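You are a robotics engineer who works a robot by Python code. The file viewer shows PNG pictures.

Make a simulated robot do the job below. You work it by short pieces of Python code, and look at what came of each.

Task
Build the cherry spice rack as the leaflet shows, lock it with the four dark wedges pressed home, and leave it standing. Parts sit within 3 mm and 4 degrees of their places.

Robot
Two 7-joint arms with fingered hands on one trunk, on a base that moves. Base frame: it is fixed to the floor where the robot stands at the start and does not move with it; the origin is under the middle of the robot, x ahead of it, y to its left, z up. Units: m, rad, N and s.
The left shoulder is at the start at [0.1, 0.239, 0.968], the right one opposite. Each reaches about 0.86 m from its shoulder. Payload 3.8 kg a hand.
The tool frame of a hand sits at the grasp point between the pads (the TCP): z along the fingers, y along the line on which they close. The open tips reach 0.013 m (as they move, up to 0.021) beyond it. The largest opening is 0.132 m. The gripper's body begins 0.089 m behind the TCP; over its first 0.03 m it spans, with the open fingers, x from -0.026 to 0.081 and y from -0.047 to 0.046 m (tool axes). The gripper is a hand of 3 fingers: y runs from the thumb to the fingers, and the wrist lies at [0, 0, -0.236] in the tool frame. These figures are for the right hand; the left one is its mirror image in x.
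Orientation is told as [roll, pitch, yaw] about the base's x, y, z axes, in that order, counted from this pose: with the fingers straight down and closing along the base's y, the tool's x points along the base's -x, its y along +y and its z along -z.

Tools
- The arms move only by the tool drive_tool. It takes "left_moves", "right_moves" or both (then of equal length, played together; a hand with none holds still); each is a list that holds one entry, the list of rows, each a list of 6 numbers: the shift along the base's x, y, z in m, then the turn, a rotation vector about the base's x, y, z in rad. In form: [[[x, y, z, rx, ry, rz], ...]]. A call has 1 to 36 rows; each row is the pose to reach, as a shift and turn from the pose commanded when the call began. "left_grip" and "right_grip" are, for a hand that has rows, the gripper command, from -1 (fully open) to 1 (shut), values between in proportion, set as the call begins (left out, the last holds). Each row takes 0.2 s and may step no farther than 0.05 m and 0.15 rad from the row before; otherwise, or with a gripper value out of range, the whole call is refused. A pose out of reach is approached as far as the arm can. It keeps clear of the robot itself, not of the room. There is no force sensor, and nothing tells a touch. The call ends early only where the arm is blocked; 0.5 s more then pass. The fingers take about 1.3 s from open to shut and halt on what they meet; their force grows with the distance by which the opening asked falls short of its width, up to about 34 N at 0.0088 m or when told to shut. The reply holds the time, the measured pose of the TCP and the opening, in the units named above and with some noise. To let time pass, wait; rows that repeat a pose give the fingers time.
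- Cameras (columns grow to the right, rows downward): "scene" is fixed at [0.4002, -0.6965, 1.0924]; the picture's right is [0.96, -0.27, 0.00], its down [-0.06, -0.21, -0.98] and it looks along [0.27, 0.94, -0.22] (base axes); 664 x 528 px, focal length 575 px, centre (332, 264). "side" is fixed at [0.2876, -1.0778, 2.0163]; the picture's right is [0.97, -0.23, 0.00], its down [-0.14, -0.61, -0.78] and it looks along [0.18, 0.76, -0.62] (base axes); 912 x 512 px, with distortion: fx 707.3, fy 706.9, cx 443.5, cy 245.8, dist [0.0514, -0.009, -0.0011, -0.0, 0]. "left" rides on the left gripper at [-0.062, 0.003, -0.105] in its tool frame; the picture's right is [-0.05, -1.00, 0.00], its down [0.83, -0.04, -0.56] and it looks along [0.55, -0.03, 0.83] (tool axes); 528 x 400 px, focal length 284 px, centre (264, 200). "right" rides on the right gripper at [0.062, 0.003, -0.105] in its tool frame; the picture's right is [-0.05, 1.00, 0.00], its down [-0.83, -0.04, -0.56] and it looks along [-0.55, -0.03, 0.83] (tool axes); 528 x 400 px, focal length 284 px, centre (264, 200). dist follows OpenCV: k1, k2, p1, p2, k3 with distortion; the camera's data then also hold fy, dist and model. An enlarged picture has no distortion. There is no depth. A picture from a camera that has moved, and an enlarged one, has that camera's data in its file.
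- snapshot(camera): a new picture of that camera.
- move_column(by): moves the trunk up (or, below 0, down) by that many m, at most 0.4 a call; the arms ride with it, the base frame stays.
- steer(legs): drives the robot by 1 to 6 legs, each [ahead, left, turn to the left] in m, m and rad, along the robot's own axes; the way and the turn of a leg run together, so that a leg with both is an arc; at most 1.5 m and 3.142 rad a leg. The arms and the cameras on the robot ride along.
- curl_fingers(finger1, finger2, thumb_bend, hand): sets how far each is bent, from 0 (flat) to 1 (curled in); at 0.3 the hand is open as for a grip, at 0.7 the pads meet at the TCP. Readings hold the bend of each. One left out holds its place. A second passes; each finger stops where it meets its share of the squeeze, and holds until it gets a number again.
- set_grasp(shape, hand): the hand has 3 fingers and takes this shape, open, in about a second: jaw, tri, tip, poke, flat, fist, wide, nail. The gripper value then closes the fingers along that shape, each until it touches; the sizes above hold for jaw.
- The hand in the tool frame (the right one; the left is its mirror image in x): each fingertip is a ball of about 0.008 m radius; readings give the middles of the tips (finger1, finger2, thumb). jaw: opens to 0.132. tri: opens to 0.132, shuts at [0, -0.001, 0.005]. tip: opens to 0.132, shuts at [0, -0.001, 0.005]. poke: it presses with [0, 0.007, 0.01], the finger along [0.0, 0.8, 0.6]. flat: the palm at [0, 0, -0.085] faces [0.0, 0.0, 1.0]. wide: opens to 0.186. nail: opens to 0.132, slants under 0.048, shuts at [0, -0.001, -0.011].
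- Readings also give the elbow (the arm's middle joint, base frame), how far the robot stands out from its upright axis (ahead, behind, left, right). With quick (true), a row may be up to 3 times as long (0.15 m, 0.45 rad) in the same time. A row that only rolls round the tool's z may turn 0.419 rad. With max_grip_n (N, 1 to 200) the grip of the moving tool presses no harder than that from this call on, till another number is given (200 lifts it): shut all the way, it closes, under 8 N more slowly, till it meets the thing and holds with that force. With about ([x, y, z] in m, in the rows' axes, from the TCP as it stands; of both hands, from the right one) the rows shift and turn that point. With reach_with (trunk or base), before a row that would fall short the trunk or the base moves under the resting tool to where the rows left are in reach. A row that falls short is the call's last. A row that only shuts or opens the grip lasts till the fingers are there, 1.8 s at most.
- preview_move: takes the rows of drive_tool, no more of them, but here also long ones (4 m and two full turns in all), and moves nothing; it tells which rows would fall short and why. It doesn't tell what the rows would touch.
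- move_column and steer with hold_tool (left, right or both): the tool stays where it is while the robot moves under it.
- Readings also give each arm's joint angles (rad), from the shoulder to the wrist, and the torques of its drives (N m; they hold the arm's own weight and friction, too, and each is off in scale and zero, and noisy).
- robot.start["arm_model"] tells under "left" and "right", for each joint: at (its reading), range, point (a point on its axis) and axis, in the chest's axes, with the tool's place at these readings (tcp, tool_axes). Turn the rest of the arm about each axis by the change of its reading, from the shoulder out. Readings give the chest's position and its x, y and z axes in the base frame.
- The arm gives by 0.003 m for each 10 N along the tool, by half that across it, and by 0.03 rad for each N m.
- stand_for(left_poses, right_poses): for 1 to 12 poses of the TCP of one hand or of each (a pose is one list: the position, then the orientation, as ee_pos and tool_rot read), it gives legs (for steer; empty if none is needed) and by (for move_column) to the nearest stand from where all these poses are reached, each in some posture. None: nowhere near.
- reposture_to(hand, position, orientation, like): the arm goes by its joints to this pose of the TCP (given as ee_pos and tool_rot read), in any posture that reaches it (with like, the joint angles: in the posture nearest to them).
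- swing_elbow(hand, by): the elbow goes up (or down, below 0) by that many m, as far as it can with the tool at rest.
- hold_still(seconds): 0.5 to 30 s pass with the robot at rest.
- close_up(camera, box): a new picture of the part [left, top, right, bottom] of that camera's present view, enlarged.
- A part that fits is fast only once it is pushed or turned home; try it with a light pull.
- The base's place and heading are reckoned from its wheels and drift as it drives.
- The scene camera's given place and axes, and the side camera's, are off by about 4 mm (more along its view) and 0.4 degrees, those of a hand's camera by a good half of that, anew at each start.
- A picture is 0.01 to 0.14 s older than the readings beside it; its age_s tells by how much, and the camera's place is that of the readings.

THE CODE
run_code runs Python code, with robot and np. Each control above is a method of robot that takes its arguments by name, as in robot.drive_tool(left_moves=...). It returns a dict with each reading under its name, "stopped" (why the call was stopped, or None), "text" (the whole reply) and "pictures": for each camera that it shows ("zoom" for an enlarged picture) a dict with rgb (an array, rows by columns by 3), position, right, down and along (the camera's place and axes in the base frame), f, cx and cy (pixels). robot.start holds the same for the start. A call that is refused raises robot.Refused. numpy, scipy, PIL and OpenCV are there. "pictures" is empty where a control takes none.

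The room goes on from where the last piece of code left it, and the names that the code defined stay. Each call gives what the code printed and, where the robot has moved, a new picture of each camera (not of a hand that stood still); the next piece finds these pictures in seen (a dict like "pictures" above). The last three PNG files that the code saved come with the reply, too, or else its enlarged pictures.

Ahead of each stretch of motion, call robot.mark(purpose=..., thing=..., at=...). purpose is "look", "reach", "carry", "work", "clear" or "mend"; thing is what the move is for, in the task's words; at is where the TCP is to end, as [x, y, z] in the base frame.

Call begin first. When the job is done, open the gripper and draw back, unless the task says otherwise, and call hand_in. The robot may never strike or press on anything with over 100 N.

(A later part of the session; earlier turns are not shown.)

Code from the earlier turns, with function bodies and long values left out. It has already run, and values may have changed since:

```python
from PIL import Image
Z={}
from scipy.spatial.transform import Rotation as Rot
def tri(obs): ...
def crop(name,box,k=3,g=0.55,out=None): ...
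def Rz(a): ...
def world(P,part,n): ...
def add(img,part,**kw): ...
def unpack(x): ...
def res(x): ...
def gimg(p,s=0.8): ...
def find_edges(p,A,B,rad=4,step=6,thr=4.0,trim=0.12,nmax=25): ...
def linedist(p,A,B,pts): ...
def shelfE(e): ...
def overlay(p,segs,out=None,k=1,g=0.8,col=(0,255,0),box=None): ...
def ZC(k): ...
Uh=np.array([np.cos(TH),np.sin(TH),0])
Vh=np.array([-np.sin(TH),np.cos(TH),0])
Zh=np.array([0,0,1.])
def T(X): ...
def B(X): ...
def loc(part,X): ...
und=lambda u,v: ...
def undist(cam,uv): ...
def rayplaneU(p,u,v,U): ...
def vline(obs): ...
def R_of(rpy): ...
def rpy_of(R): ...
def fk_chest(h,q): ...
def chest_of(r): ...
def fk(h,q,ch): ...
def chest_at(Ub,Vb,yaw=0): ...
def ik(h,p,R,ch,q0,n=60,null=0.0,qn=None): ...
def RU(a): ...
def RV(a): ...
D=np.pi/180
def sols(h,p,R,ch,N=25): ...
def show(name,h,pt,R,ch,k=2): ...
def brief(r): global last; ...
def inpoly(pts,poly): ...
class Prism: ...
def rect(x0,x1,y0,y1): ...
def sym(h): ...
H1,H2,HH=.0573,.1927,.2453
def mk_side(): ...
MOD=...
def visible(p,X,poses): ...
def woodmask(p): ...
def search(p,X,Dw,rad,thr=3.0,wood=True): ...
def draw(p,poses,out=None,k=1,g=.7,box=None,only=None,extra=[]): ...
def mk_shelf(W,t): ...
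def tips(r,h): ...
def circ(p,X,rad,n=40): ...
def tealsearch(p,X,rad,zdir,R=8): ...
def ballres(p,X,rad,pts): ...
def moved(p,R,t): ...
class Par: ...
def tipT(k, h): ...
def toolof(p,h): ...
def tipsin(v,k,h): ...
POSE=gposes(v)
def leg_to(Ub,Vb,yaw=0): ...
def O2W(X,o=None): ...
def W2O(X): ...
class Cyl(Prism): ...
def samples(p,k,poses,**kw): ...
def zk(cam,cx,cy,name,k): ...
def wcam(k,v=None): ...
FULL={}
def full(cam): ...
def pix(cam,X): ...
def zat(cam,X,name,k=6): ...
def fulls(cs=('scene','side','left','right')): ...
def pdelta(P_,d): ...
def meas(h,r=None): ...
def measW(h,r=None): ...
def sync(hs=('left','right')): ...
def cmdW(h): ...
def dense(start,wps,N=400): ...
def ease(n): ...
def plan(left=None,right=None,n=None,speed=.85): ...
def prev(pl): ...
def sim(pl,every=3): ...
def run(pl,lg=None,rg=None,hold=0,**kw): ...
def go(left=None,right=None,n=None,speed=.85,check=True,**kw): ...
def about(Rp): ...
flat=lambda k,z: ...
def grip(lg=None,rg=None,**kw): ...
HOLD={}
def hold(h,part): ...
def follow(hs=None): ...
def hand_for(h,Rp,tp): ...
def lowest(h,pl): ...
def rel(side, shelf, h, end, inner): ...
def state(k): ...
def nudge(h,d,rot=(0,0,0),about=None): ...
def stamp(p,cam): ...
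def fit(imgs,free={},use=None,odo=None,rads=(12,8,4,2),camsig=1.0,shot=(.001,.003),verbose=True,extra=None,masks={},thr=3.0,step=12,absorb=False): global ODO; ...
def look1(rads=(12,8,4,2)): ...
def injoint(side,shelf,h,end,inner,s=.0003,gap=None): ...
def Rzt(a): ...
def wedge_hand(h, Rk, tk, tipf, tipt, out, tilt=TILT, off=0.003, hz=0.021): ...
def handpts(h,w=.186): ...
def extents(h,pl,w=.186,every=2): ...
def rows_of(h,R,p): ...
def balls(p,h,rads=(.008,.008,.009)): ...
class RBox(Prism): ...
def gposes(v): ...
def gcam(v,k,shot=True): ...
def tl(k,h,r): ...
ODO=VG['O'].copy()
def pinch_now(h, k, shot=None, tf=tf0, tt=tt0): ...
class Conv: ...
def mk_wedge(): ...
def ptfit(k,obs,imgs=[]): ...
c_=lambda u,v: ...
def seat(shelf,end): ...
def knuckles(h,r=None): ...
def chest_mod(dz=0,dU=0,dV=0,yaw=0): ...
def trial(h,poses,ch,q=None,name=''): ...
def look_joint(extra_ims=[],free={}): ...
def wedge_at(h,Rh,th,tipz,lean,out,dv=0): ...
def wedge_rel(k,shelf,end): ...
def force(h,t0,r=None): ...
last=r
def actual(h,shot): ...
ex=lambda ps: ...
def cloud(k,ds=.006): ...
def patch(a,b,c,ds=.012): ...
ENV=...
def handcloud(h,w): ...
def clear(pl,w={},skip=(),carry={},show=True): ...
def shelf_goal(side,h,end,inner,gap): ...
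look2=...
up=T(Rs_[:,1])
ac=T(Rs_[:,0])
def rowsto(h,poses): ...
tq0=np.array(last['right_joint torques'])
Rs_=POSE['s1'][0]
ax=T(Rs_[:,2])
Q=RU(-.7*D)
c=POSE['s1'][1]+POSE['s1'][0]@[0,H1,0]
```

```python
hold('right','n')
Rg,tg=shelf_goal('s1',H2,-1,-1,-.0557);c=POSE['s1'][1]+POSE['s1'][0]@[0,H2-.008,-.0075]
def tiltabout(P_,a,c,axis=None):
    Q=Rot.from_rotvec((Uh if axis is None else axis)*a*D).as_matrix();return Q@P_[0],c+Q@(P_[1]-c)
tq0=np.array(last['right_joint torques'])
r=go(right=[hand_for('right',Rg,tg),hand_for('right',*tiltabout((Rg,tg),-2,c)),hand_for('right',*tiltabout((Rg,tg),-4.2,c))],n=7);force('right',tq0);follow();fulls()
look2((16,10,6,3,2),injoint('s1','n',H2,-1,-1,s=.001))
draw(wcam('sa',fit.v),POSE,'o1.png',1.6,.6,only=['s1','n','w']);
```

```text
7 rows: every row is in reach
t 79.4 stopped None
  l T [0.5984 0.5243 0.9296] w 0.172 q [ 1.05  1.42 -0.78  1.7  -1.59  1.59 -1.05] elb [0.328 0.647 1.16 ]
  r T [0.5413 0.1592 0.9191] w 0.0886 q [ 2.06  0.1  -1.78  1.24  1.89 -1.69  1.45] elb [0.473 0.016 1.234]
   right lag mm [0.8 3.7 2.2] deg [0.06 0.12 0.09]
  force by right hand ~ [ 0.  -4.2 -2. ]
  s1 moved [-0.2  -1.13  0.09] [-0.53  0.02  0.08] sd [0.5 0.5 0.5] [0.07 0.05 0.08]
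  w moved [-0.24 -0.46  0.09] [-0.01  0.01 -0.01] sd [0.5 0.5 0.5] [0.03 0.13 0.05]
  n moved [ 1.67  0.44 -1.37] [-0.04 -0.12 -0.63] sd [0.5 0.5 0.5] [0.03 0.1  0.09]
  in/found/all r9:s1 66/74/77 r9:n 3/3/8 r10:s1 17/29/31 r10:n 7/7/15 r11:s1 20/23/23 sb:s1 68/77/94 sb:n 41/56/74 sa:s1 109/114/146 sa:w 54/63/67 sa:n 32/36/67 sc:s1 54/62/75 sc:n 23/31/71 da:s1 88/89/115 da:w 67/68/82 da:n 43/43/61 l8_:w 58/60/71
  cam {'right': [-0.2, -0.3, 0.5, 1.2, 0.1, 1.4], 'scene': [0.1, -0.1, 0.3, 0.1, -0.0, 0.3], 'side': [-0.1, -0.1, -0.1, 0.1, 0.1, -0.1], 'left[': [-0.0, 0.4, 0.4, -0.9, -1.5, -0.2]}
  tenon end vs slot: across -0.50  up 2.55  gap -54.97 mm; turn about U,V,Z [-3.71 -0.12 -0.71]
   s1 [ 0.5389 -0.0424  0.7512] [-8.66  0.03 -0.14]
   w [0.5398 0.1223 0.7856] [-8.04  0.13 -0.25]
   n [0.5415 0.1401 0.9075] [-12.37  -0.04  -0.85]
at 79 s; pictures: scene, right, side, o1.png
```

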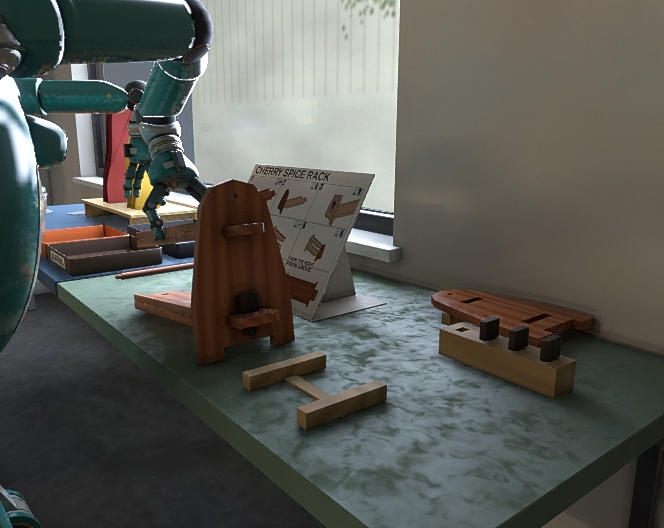

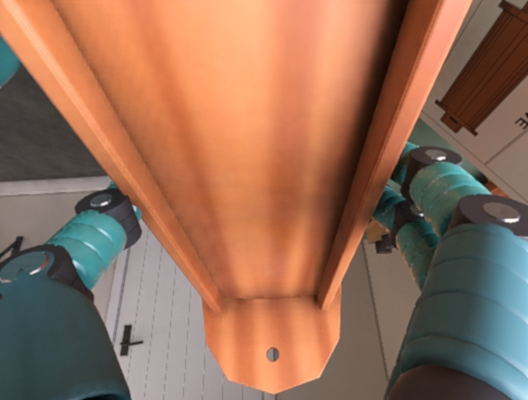

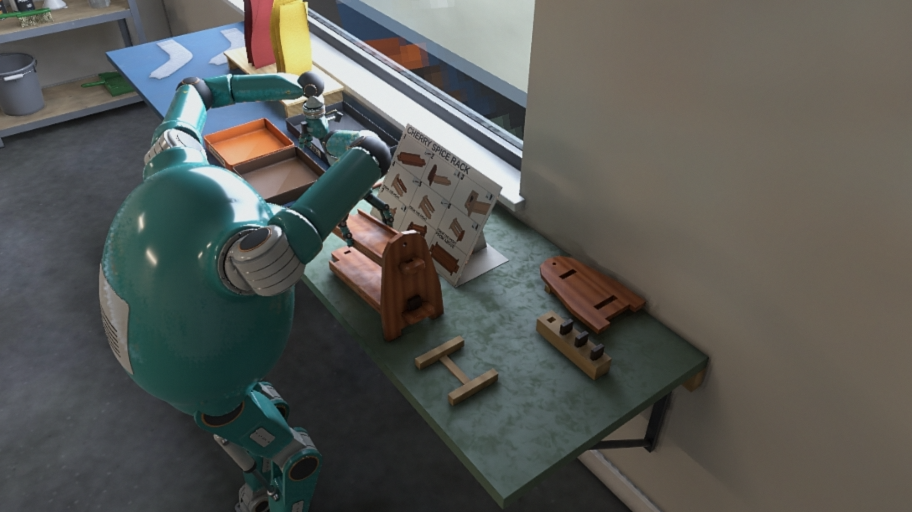

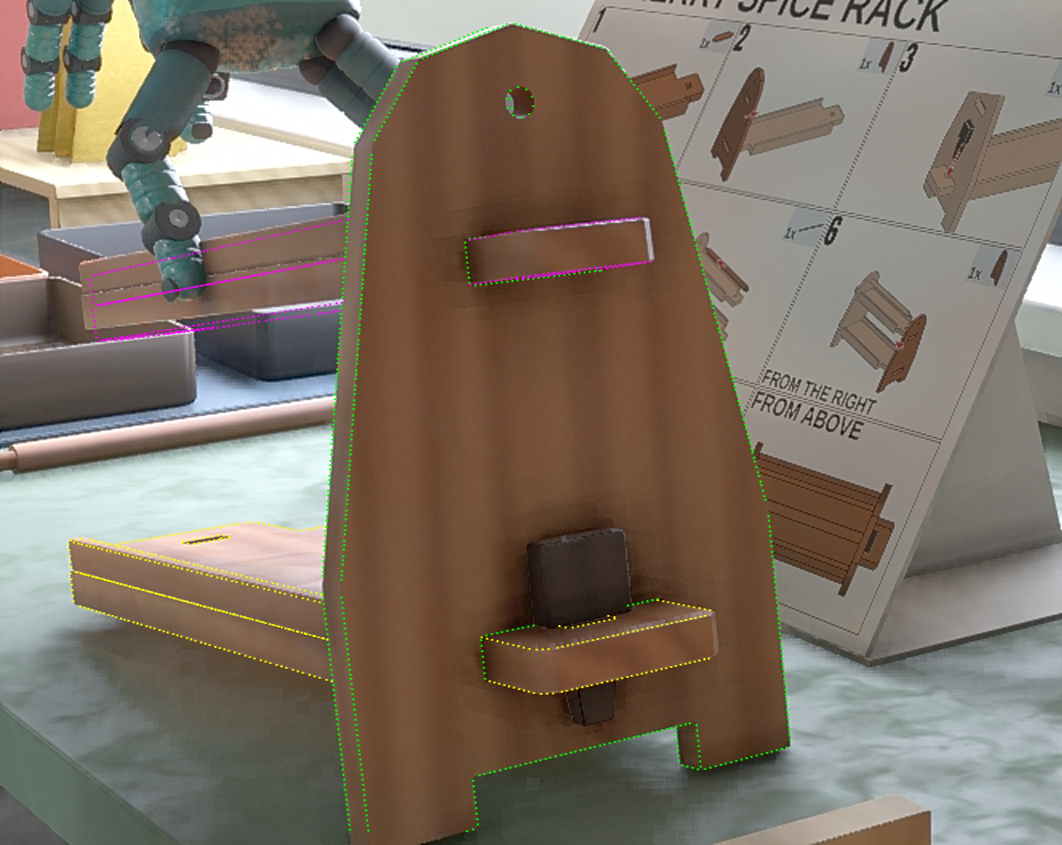

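```python
fulls()
from PIL import Image
print([k for k in Z][-12:])
for k,v in POSE.items(): print(k,T(v[1]).round(4))
print(MOD.keys(), ENV.keys(), ODO)
for i,c in enumerate(['scene','side','right']):
    draw(wcam(c),POSE,'o%d.png'%(i+1),2)
```

```text
['da', 'db', 'l9_', 'l10', 'r11', 'dc', 'r12', 'g1', 'g2', 'g3', 'g4', 'sc']
s1 [ 0.5389 -0.0424  0.7512]
s2 [ 0.9556 -0.3462  0.7795]
w [0.5398 0.1223 0.7856]
n [0.5415 0.1401 0.9075]
blk [ 0.7978 -0.3327  0.75  ]
rod [0.685  0.5408 0.758 ]
k1 [ 0.7982 -0.3075  0.7921]
k2 [ 0.7984 -0.3574  0.7919]
k3 [ 0.7981 -0.4078  0.7922]
k0 [ 0.5391 -0.0444  0.8169]
dict_keys(['s1', 's2', 'w', 'n', 'blk', 'rod', 'k0', 'k1', 'k2', 'k3']) dict_keys(['leaflet', 'wall', 'table', 'rest1', 'trays']) [-0.0013  0.     -0.0043  0.0001]
Traceback (most recent call last):
  File "code76", line 8, in <module>
    draw(wcam(c),POSE,'o%d.png'%(i+1),2)
         ~~~~^^^
  File "code25", line 28, in wcam
    p=Z[k] if isinstance(k,str) else k;v=v or {};cam=p['cam'];q=corr(p,C[cam]+v.get(cam,0))
      ~^^^
KeyError: 'scene'
at 79 s; pictures: none, as the robot has not moved
```

```python
for i,c in enumerate(['scene','side','right']):
    draw(wcam(FULL[c]),POSE,'o%d.png'%(i+1),2)
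```

```text
at 79 s; pictures: o1.png, o2.png, o3.png
```

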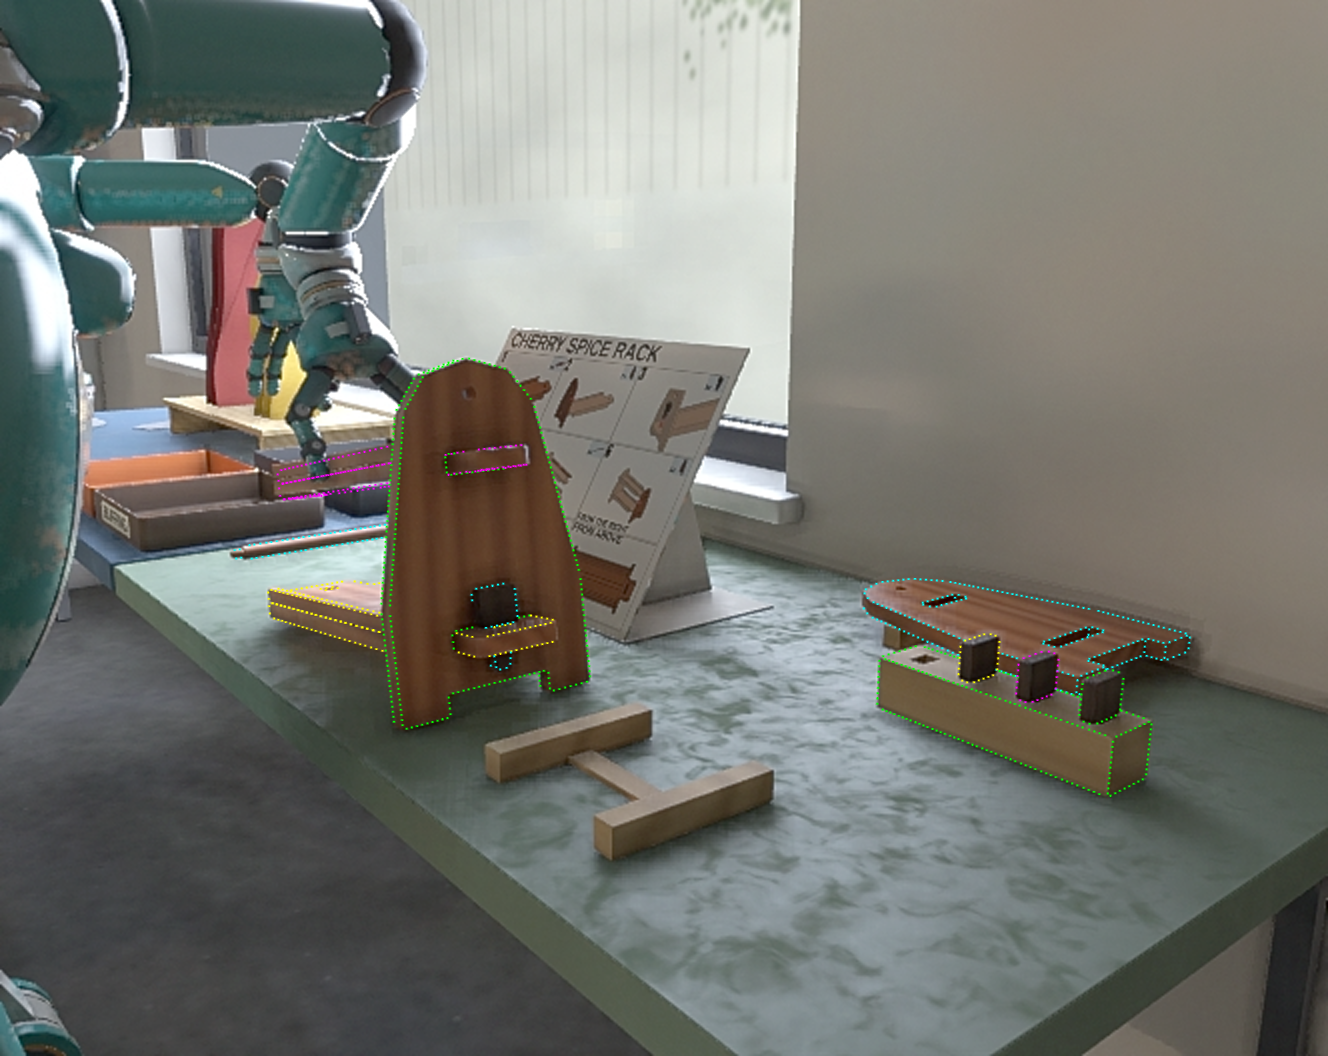

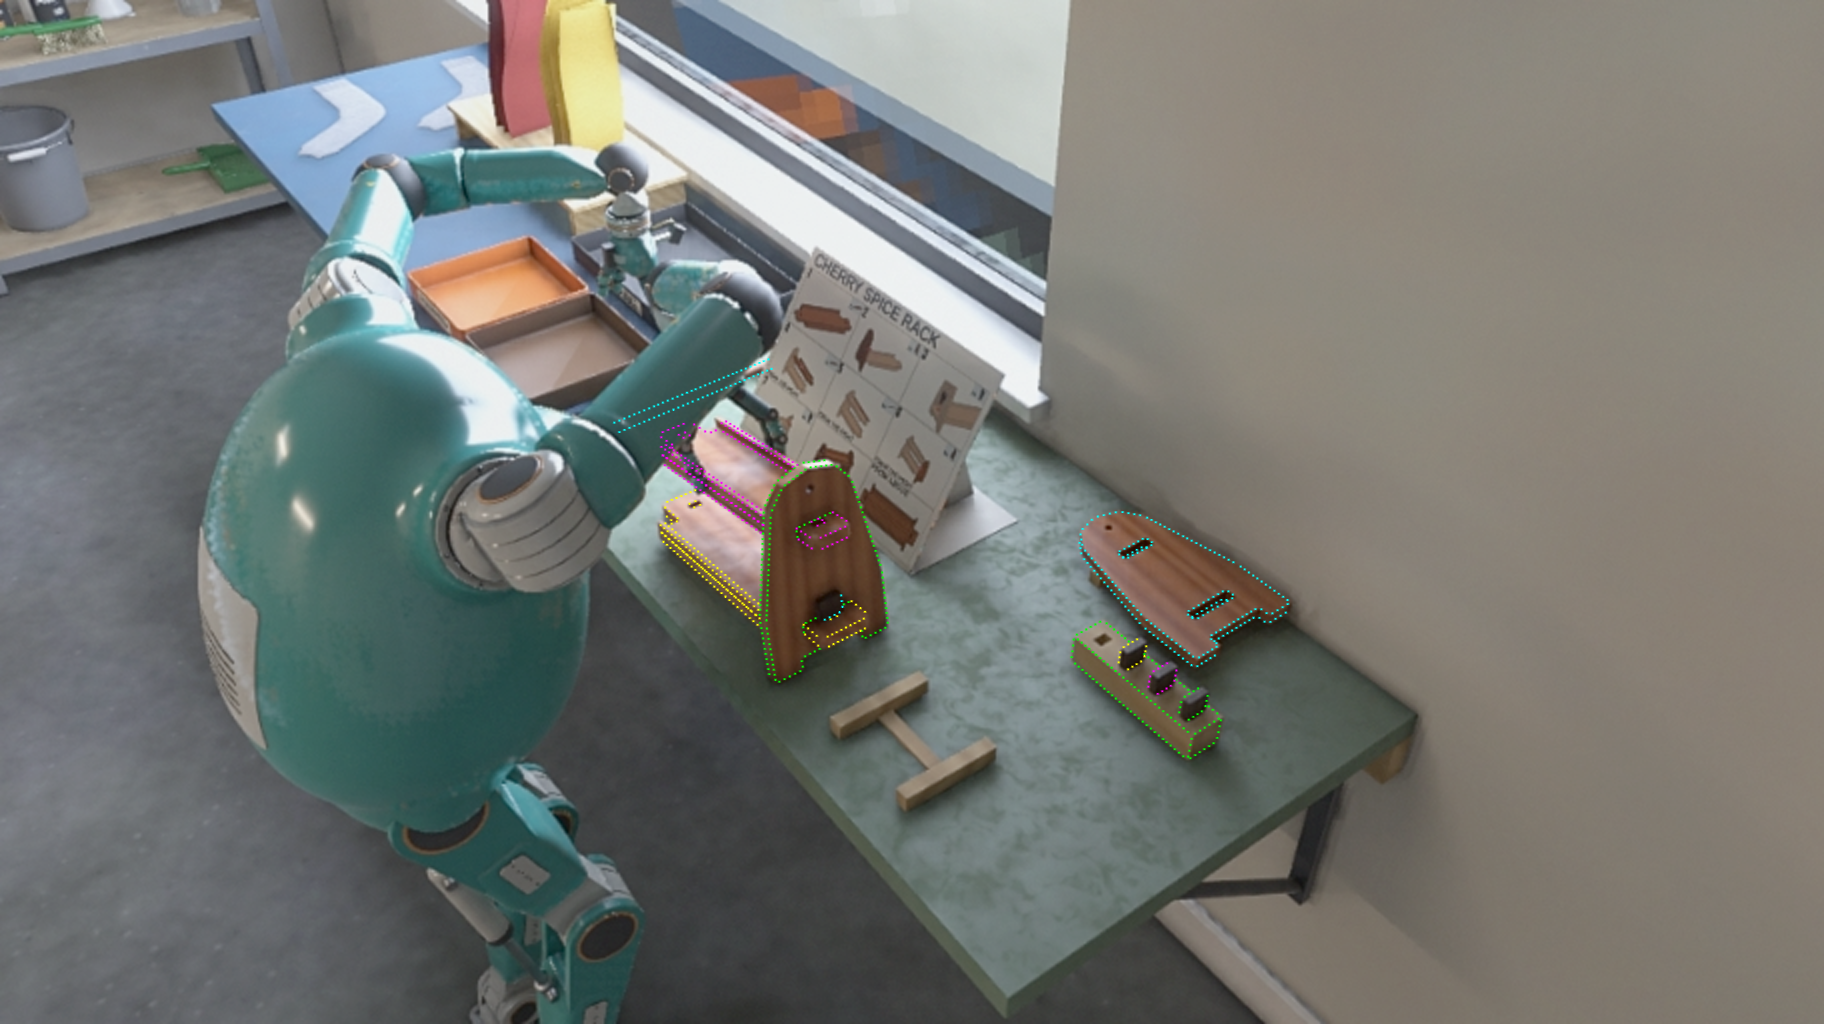

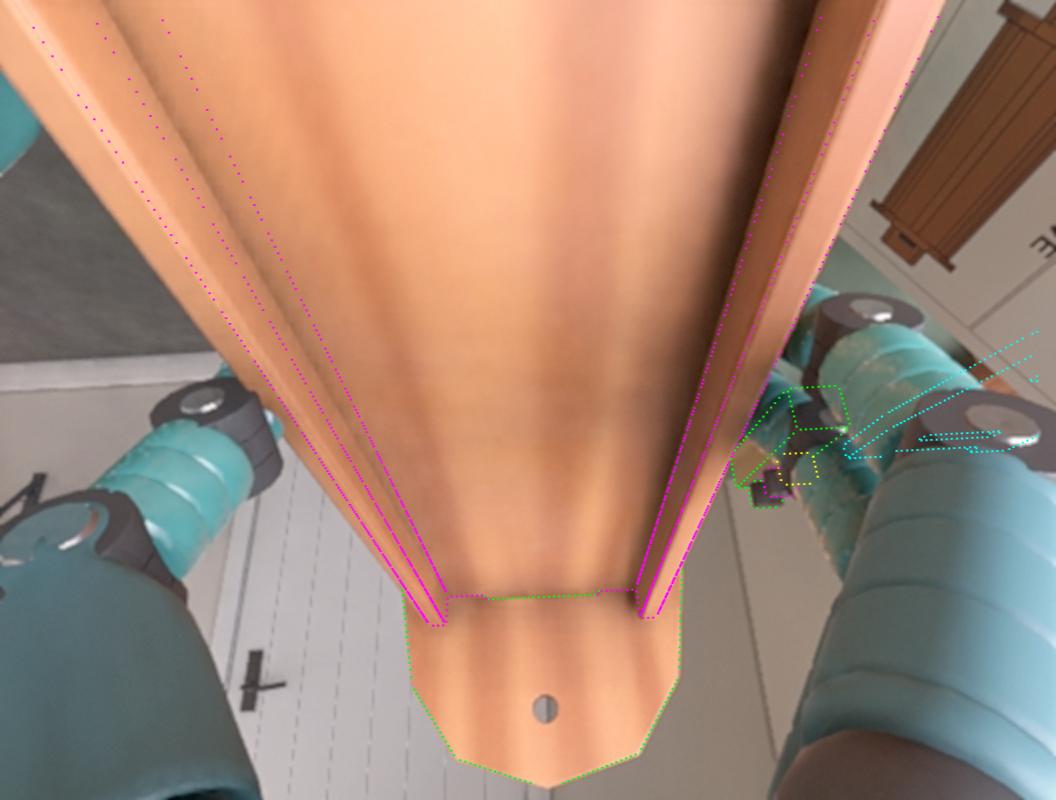

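```python
R,p=cmdW('right')
robot.mark(purpose='clear',thing='upper shelf',at=(p-R[:,2]*.06).tolist())
r=grip(rg=-.55)
HOLD.pop('right',None)
fulls()
ims=[zat('scene',POSE['n'][1]+Vh*.1,'sc',5),zat('scene',POSE['s1'][1]+Zh*.14,'sa',2.8),zat('side',POSE['s1'][1]+Zh*.14+Vh*.06,'da',5),zk('right',264,200,'r11',1)]
for i,c in enumerate(['sc','da','r11']):
    draw(wcam(c),POSE,'o%d.png'%(i+1),2)
```

```text
t 81.2 stopped None
  l T [0.5983 0.524  0.9298] w 0.172 q [ 1.06  1.42 -0.78  1.7  -1.59  1.59 -1.05] elb [0.328 0.647 1.16 ]
  r T [0.5419 0.1574 0.9178] w 0.1423 q [ 2.06  0.1  -1.78  1.24  1.89 -1.69  1.45] elb [0.473 0.016 1.234]
   right [[0.0122, 0.0792, 0.0007], [-0.012, 0.079, 0.0017], [-0.0001, -0.0809, 0.0011]] [0.25, 0.25, 0.24]
at 81 s; pictures: scene, right, side, o1.png, o2.png, o3.png
```

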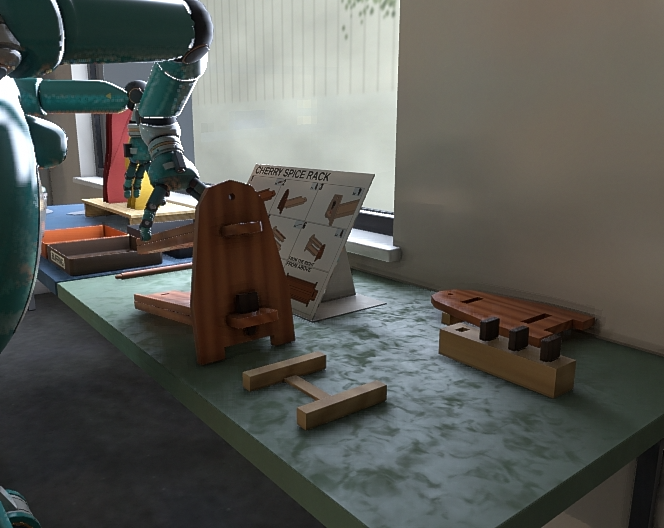

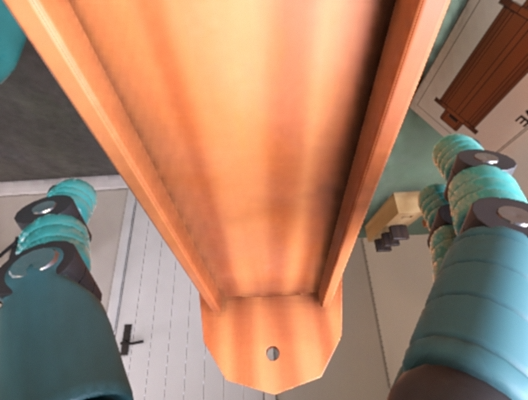

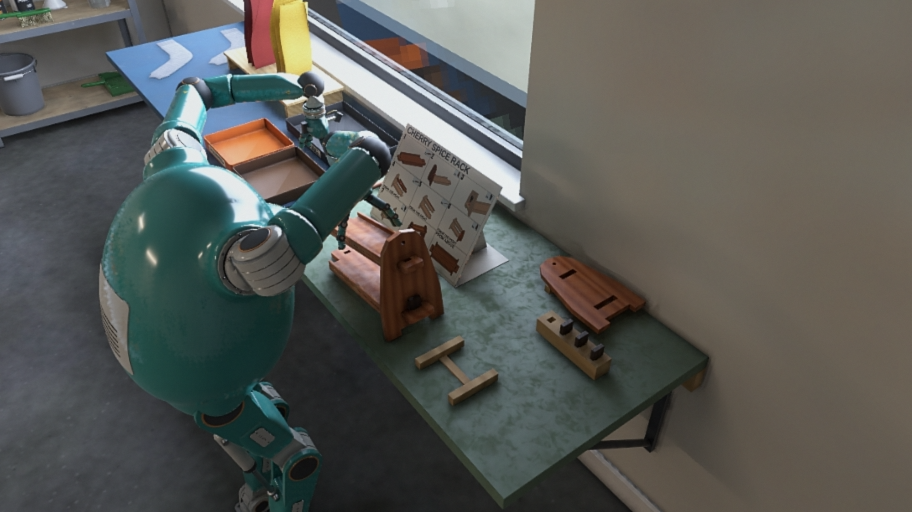

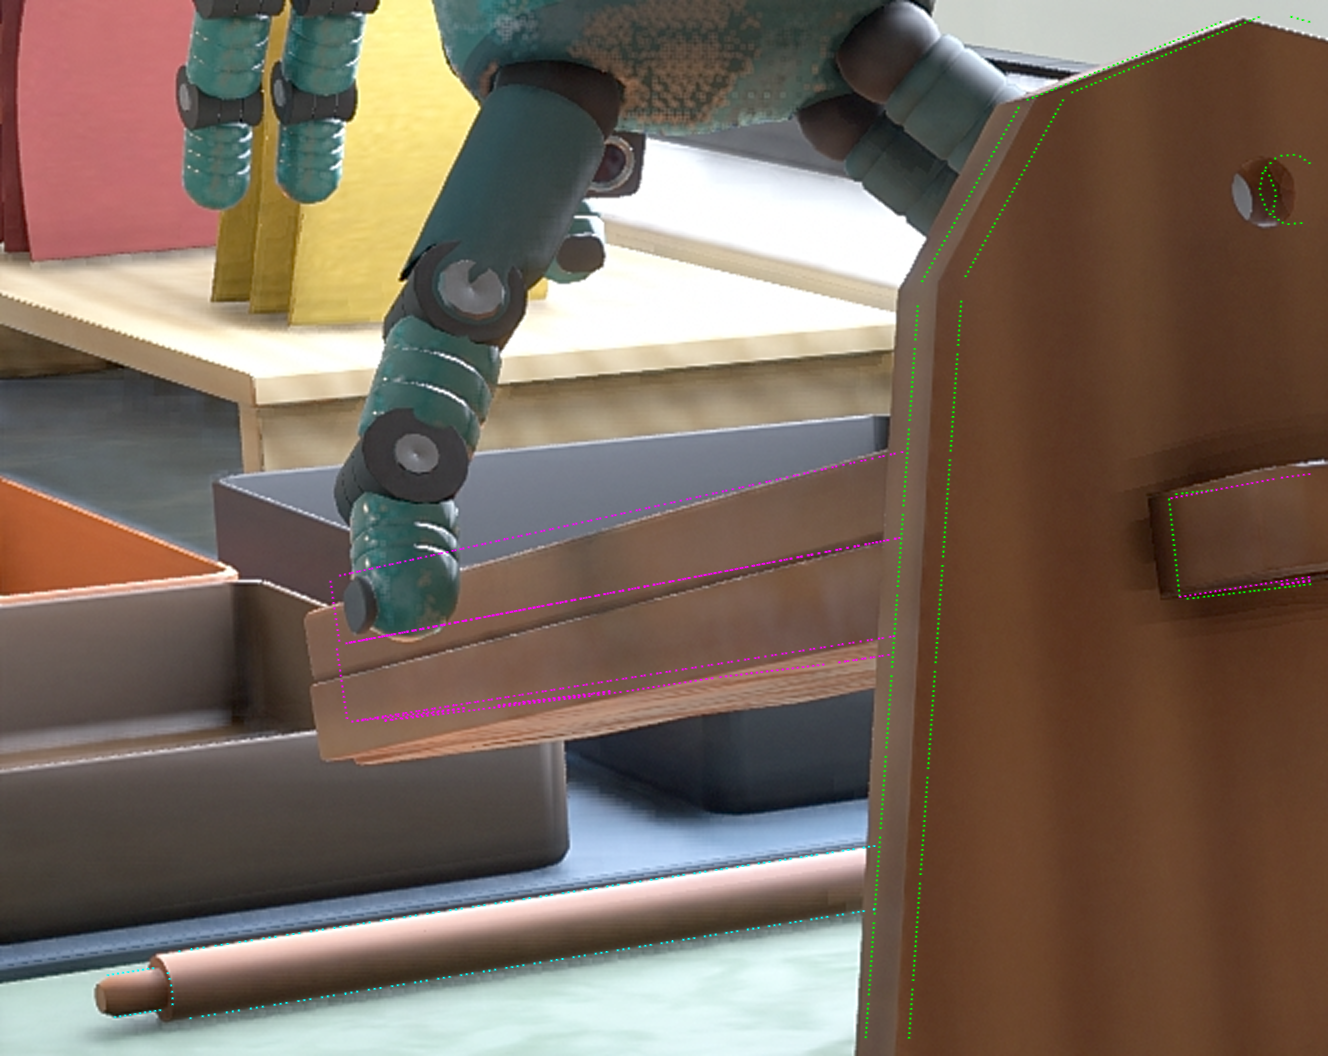

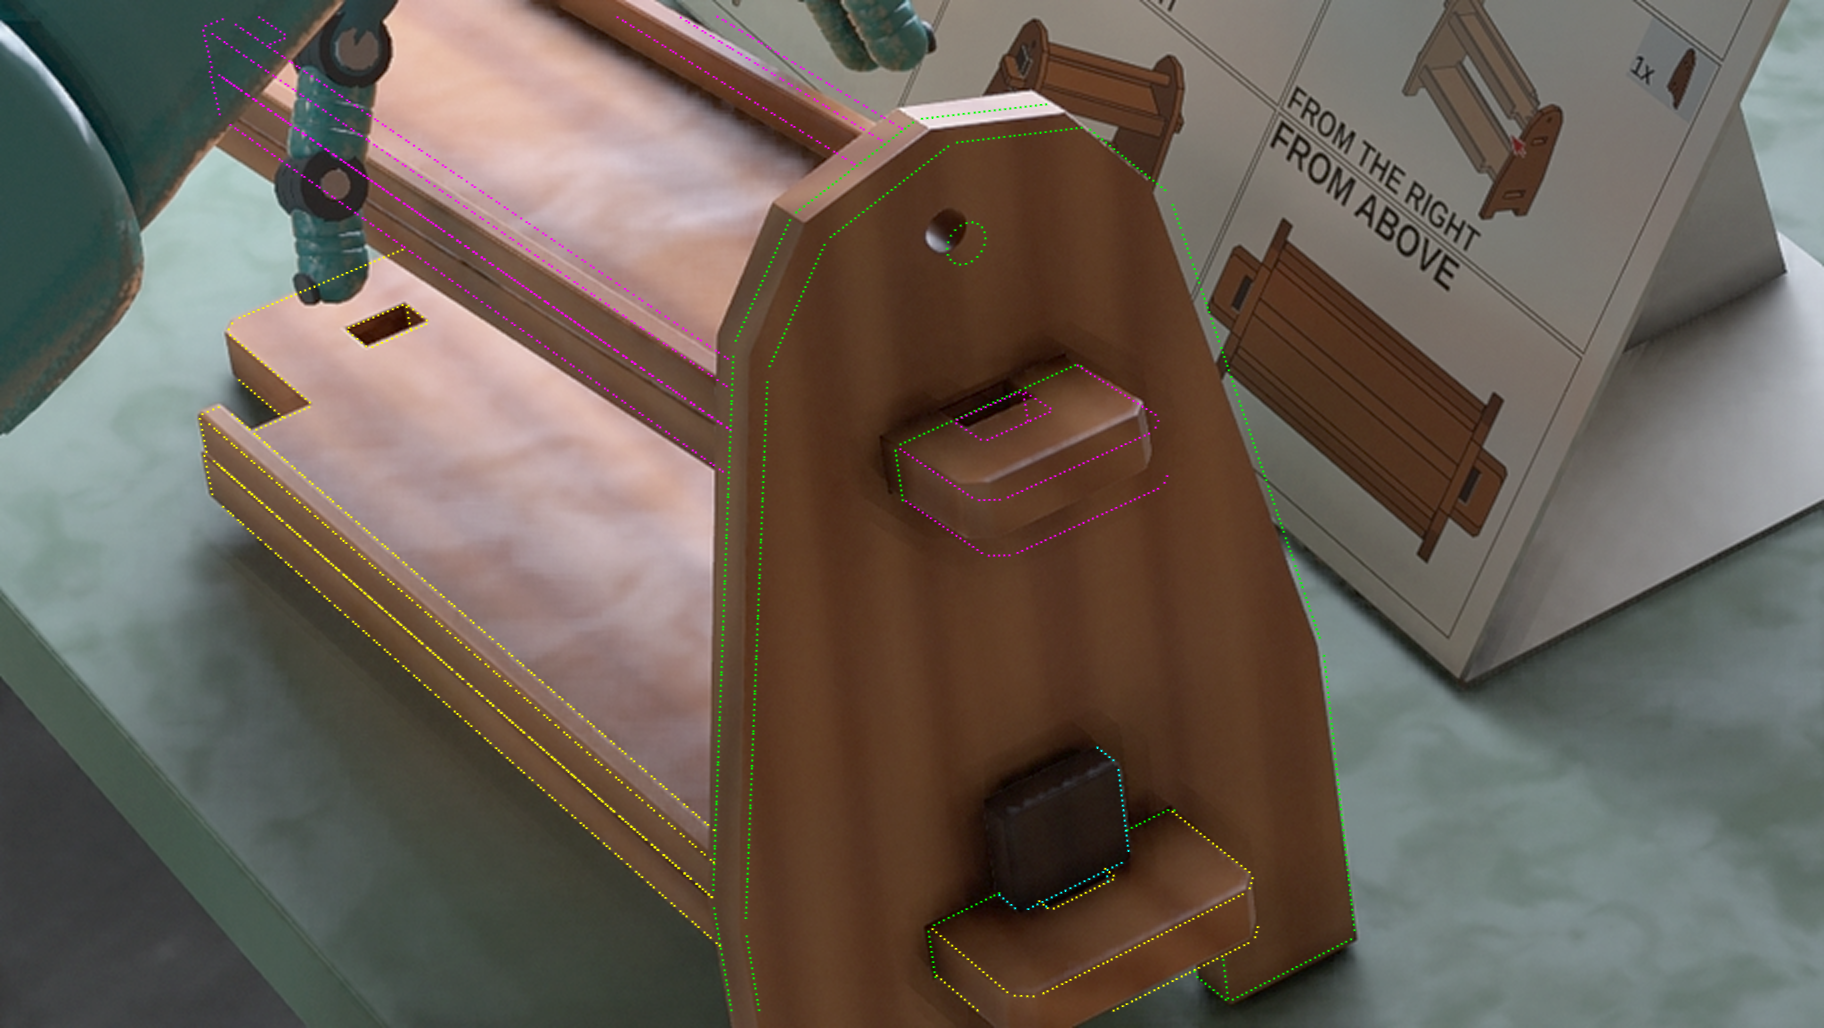

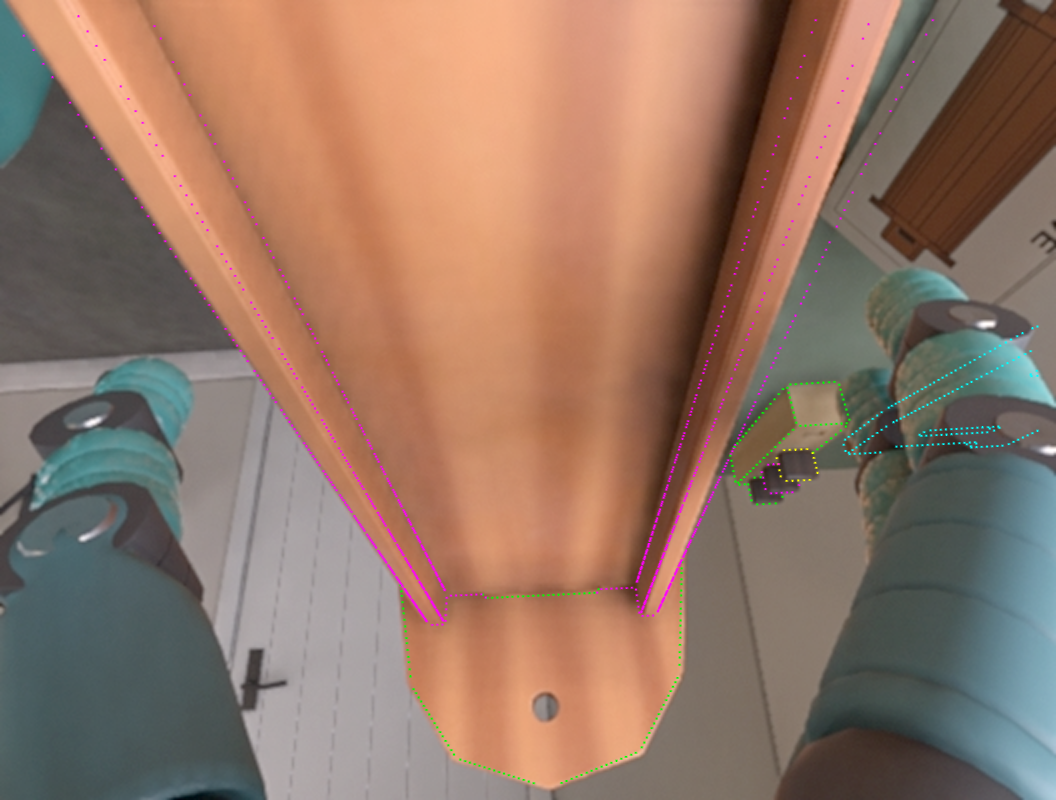

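```python
POSE['s1']=tiltabout(POSE['s1'],-1.3,POSE['s1'][1]+POSE['s1'][0]@[0,H1*.5,0])
Rg,tg=shelf_goal('s1',H2,-1,-1,-.055+.0005)
sl=POSE['s1'][1]+POSE['s1'][0]@[0,H2,0]
POSE['n']=tiltabout((Rg,tg),-4.3,sl)
ims=['sc','sa','da','r11',zk('left',450,160,'l8_',2)]
fit(ims,{'s1':(.002,.02),'w':(.002,.02),'n':(.003,.03)},use=['s1','w','n'],rads=(14,10,6,3,2),extra=lambda ps:list(injoint('s1','w',H1,-1,-1,gap=.0005)(ps))+list(injoint('s1','n',H2,-1,-1)(ps)))
rel('s1','n',H2,-1,-1);rel('s1','w',H1,-1,-1);state('s1');state('w');state('n')
for i,c in enumerate(['sc','da','r11']):
    draw(wcam(c,fit.v),POSE,'o%d.png'%(i+1),2)
```

```text
s1 moved [ 0.01 -0.96  0.3 ] [-1.    0.03 -0.08] sd [0.5 0.6 0.5] [0.09 0.06 0.11]
  w moved [0.12 0.75 0.22] [-0.02  0.1  -0.04] sd [0.5 0.6 0.5] [0.04 0.14 0.06]
  n moved [0.1  2.19 1.04] [ 0.44  0.09 -0.11] sd [0.5 0.6 0.5] [0.03 0.09 0.06]
  in/found/all sc:s1 61/72/86 sc:n 59/69/72 sa:s1 108/115/149 sa:w 54/60/65 sa:n 51/65/67 da:s1 94/97/125 da:w 56/62/75 da:n 41/42/67 r11:s1 25/26/26 l8_:w 59/61/71 l8_:n 6/6/31
  cam {'scene': [0.1, -0.1, 0.2, 0.2, 0.2, 0.2], 'side': [0.1, -0.1, -0.1, 0.1, 0.1, -0.2], 'right': [-0.4, -1.0, 0.6, 2.7, -0.8, 0.2], 'left[': [0.1, 0.6, 0.4, -0.8, -0.7, -0.2]}
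  tenon end vs slot: across -0.31  up 2.43  gap -54.91 mm; turn about U,V,Z [-2.86  0.06 -0.03]
  tenon end vs slot: across 0.08  up -2.29  gap -54.55 mm; turn about U,V,Z [ 2.9   0.17 -0.09]
   s1 [ 0.5389 -0.044   0.7516] [-10.96   0.06  -0.21]
   w [0.5399 0.1231 0.7859] [-8.06  0.24 -0.29]
   n [0.5395 0.1454 0.9033] [-13.82   0.12  -0.24]
at 81 s; pictures: o1.png, o2.png, o3.png
```

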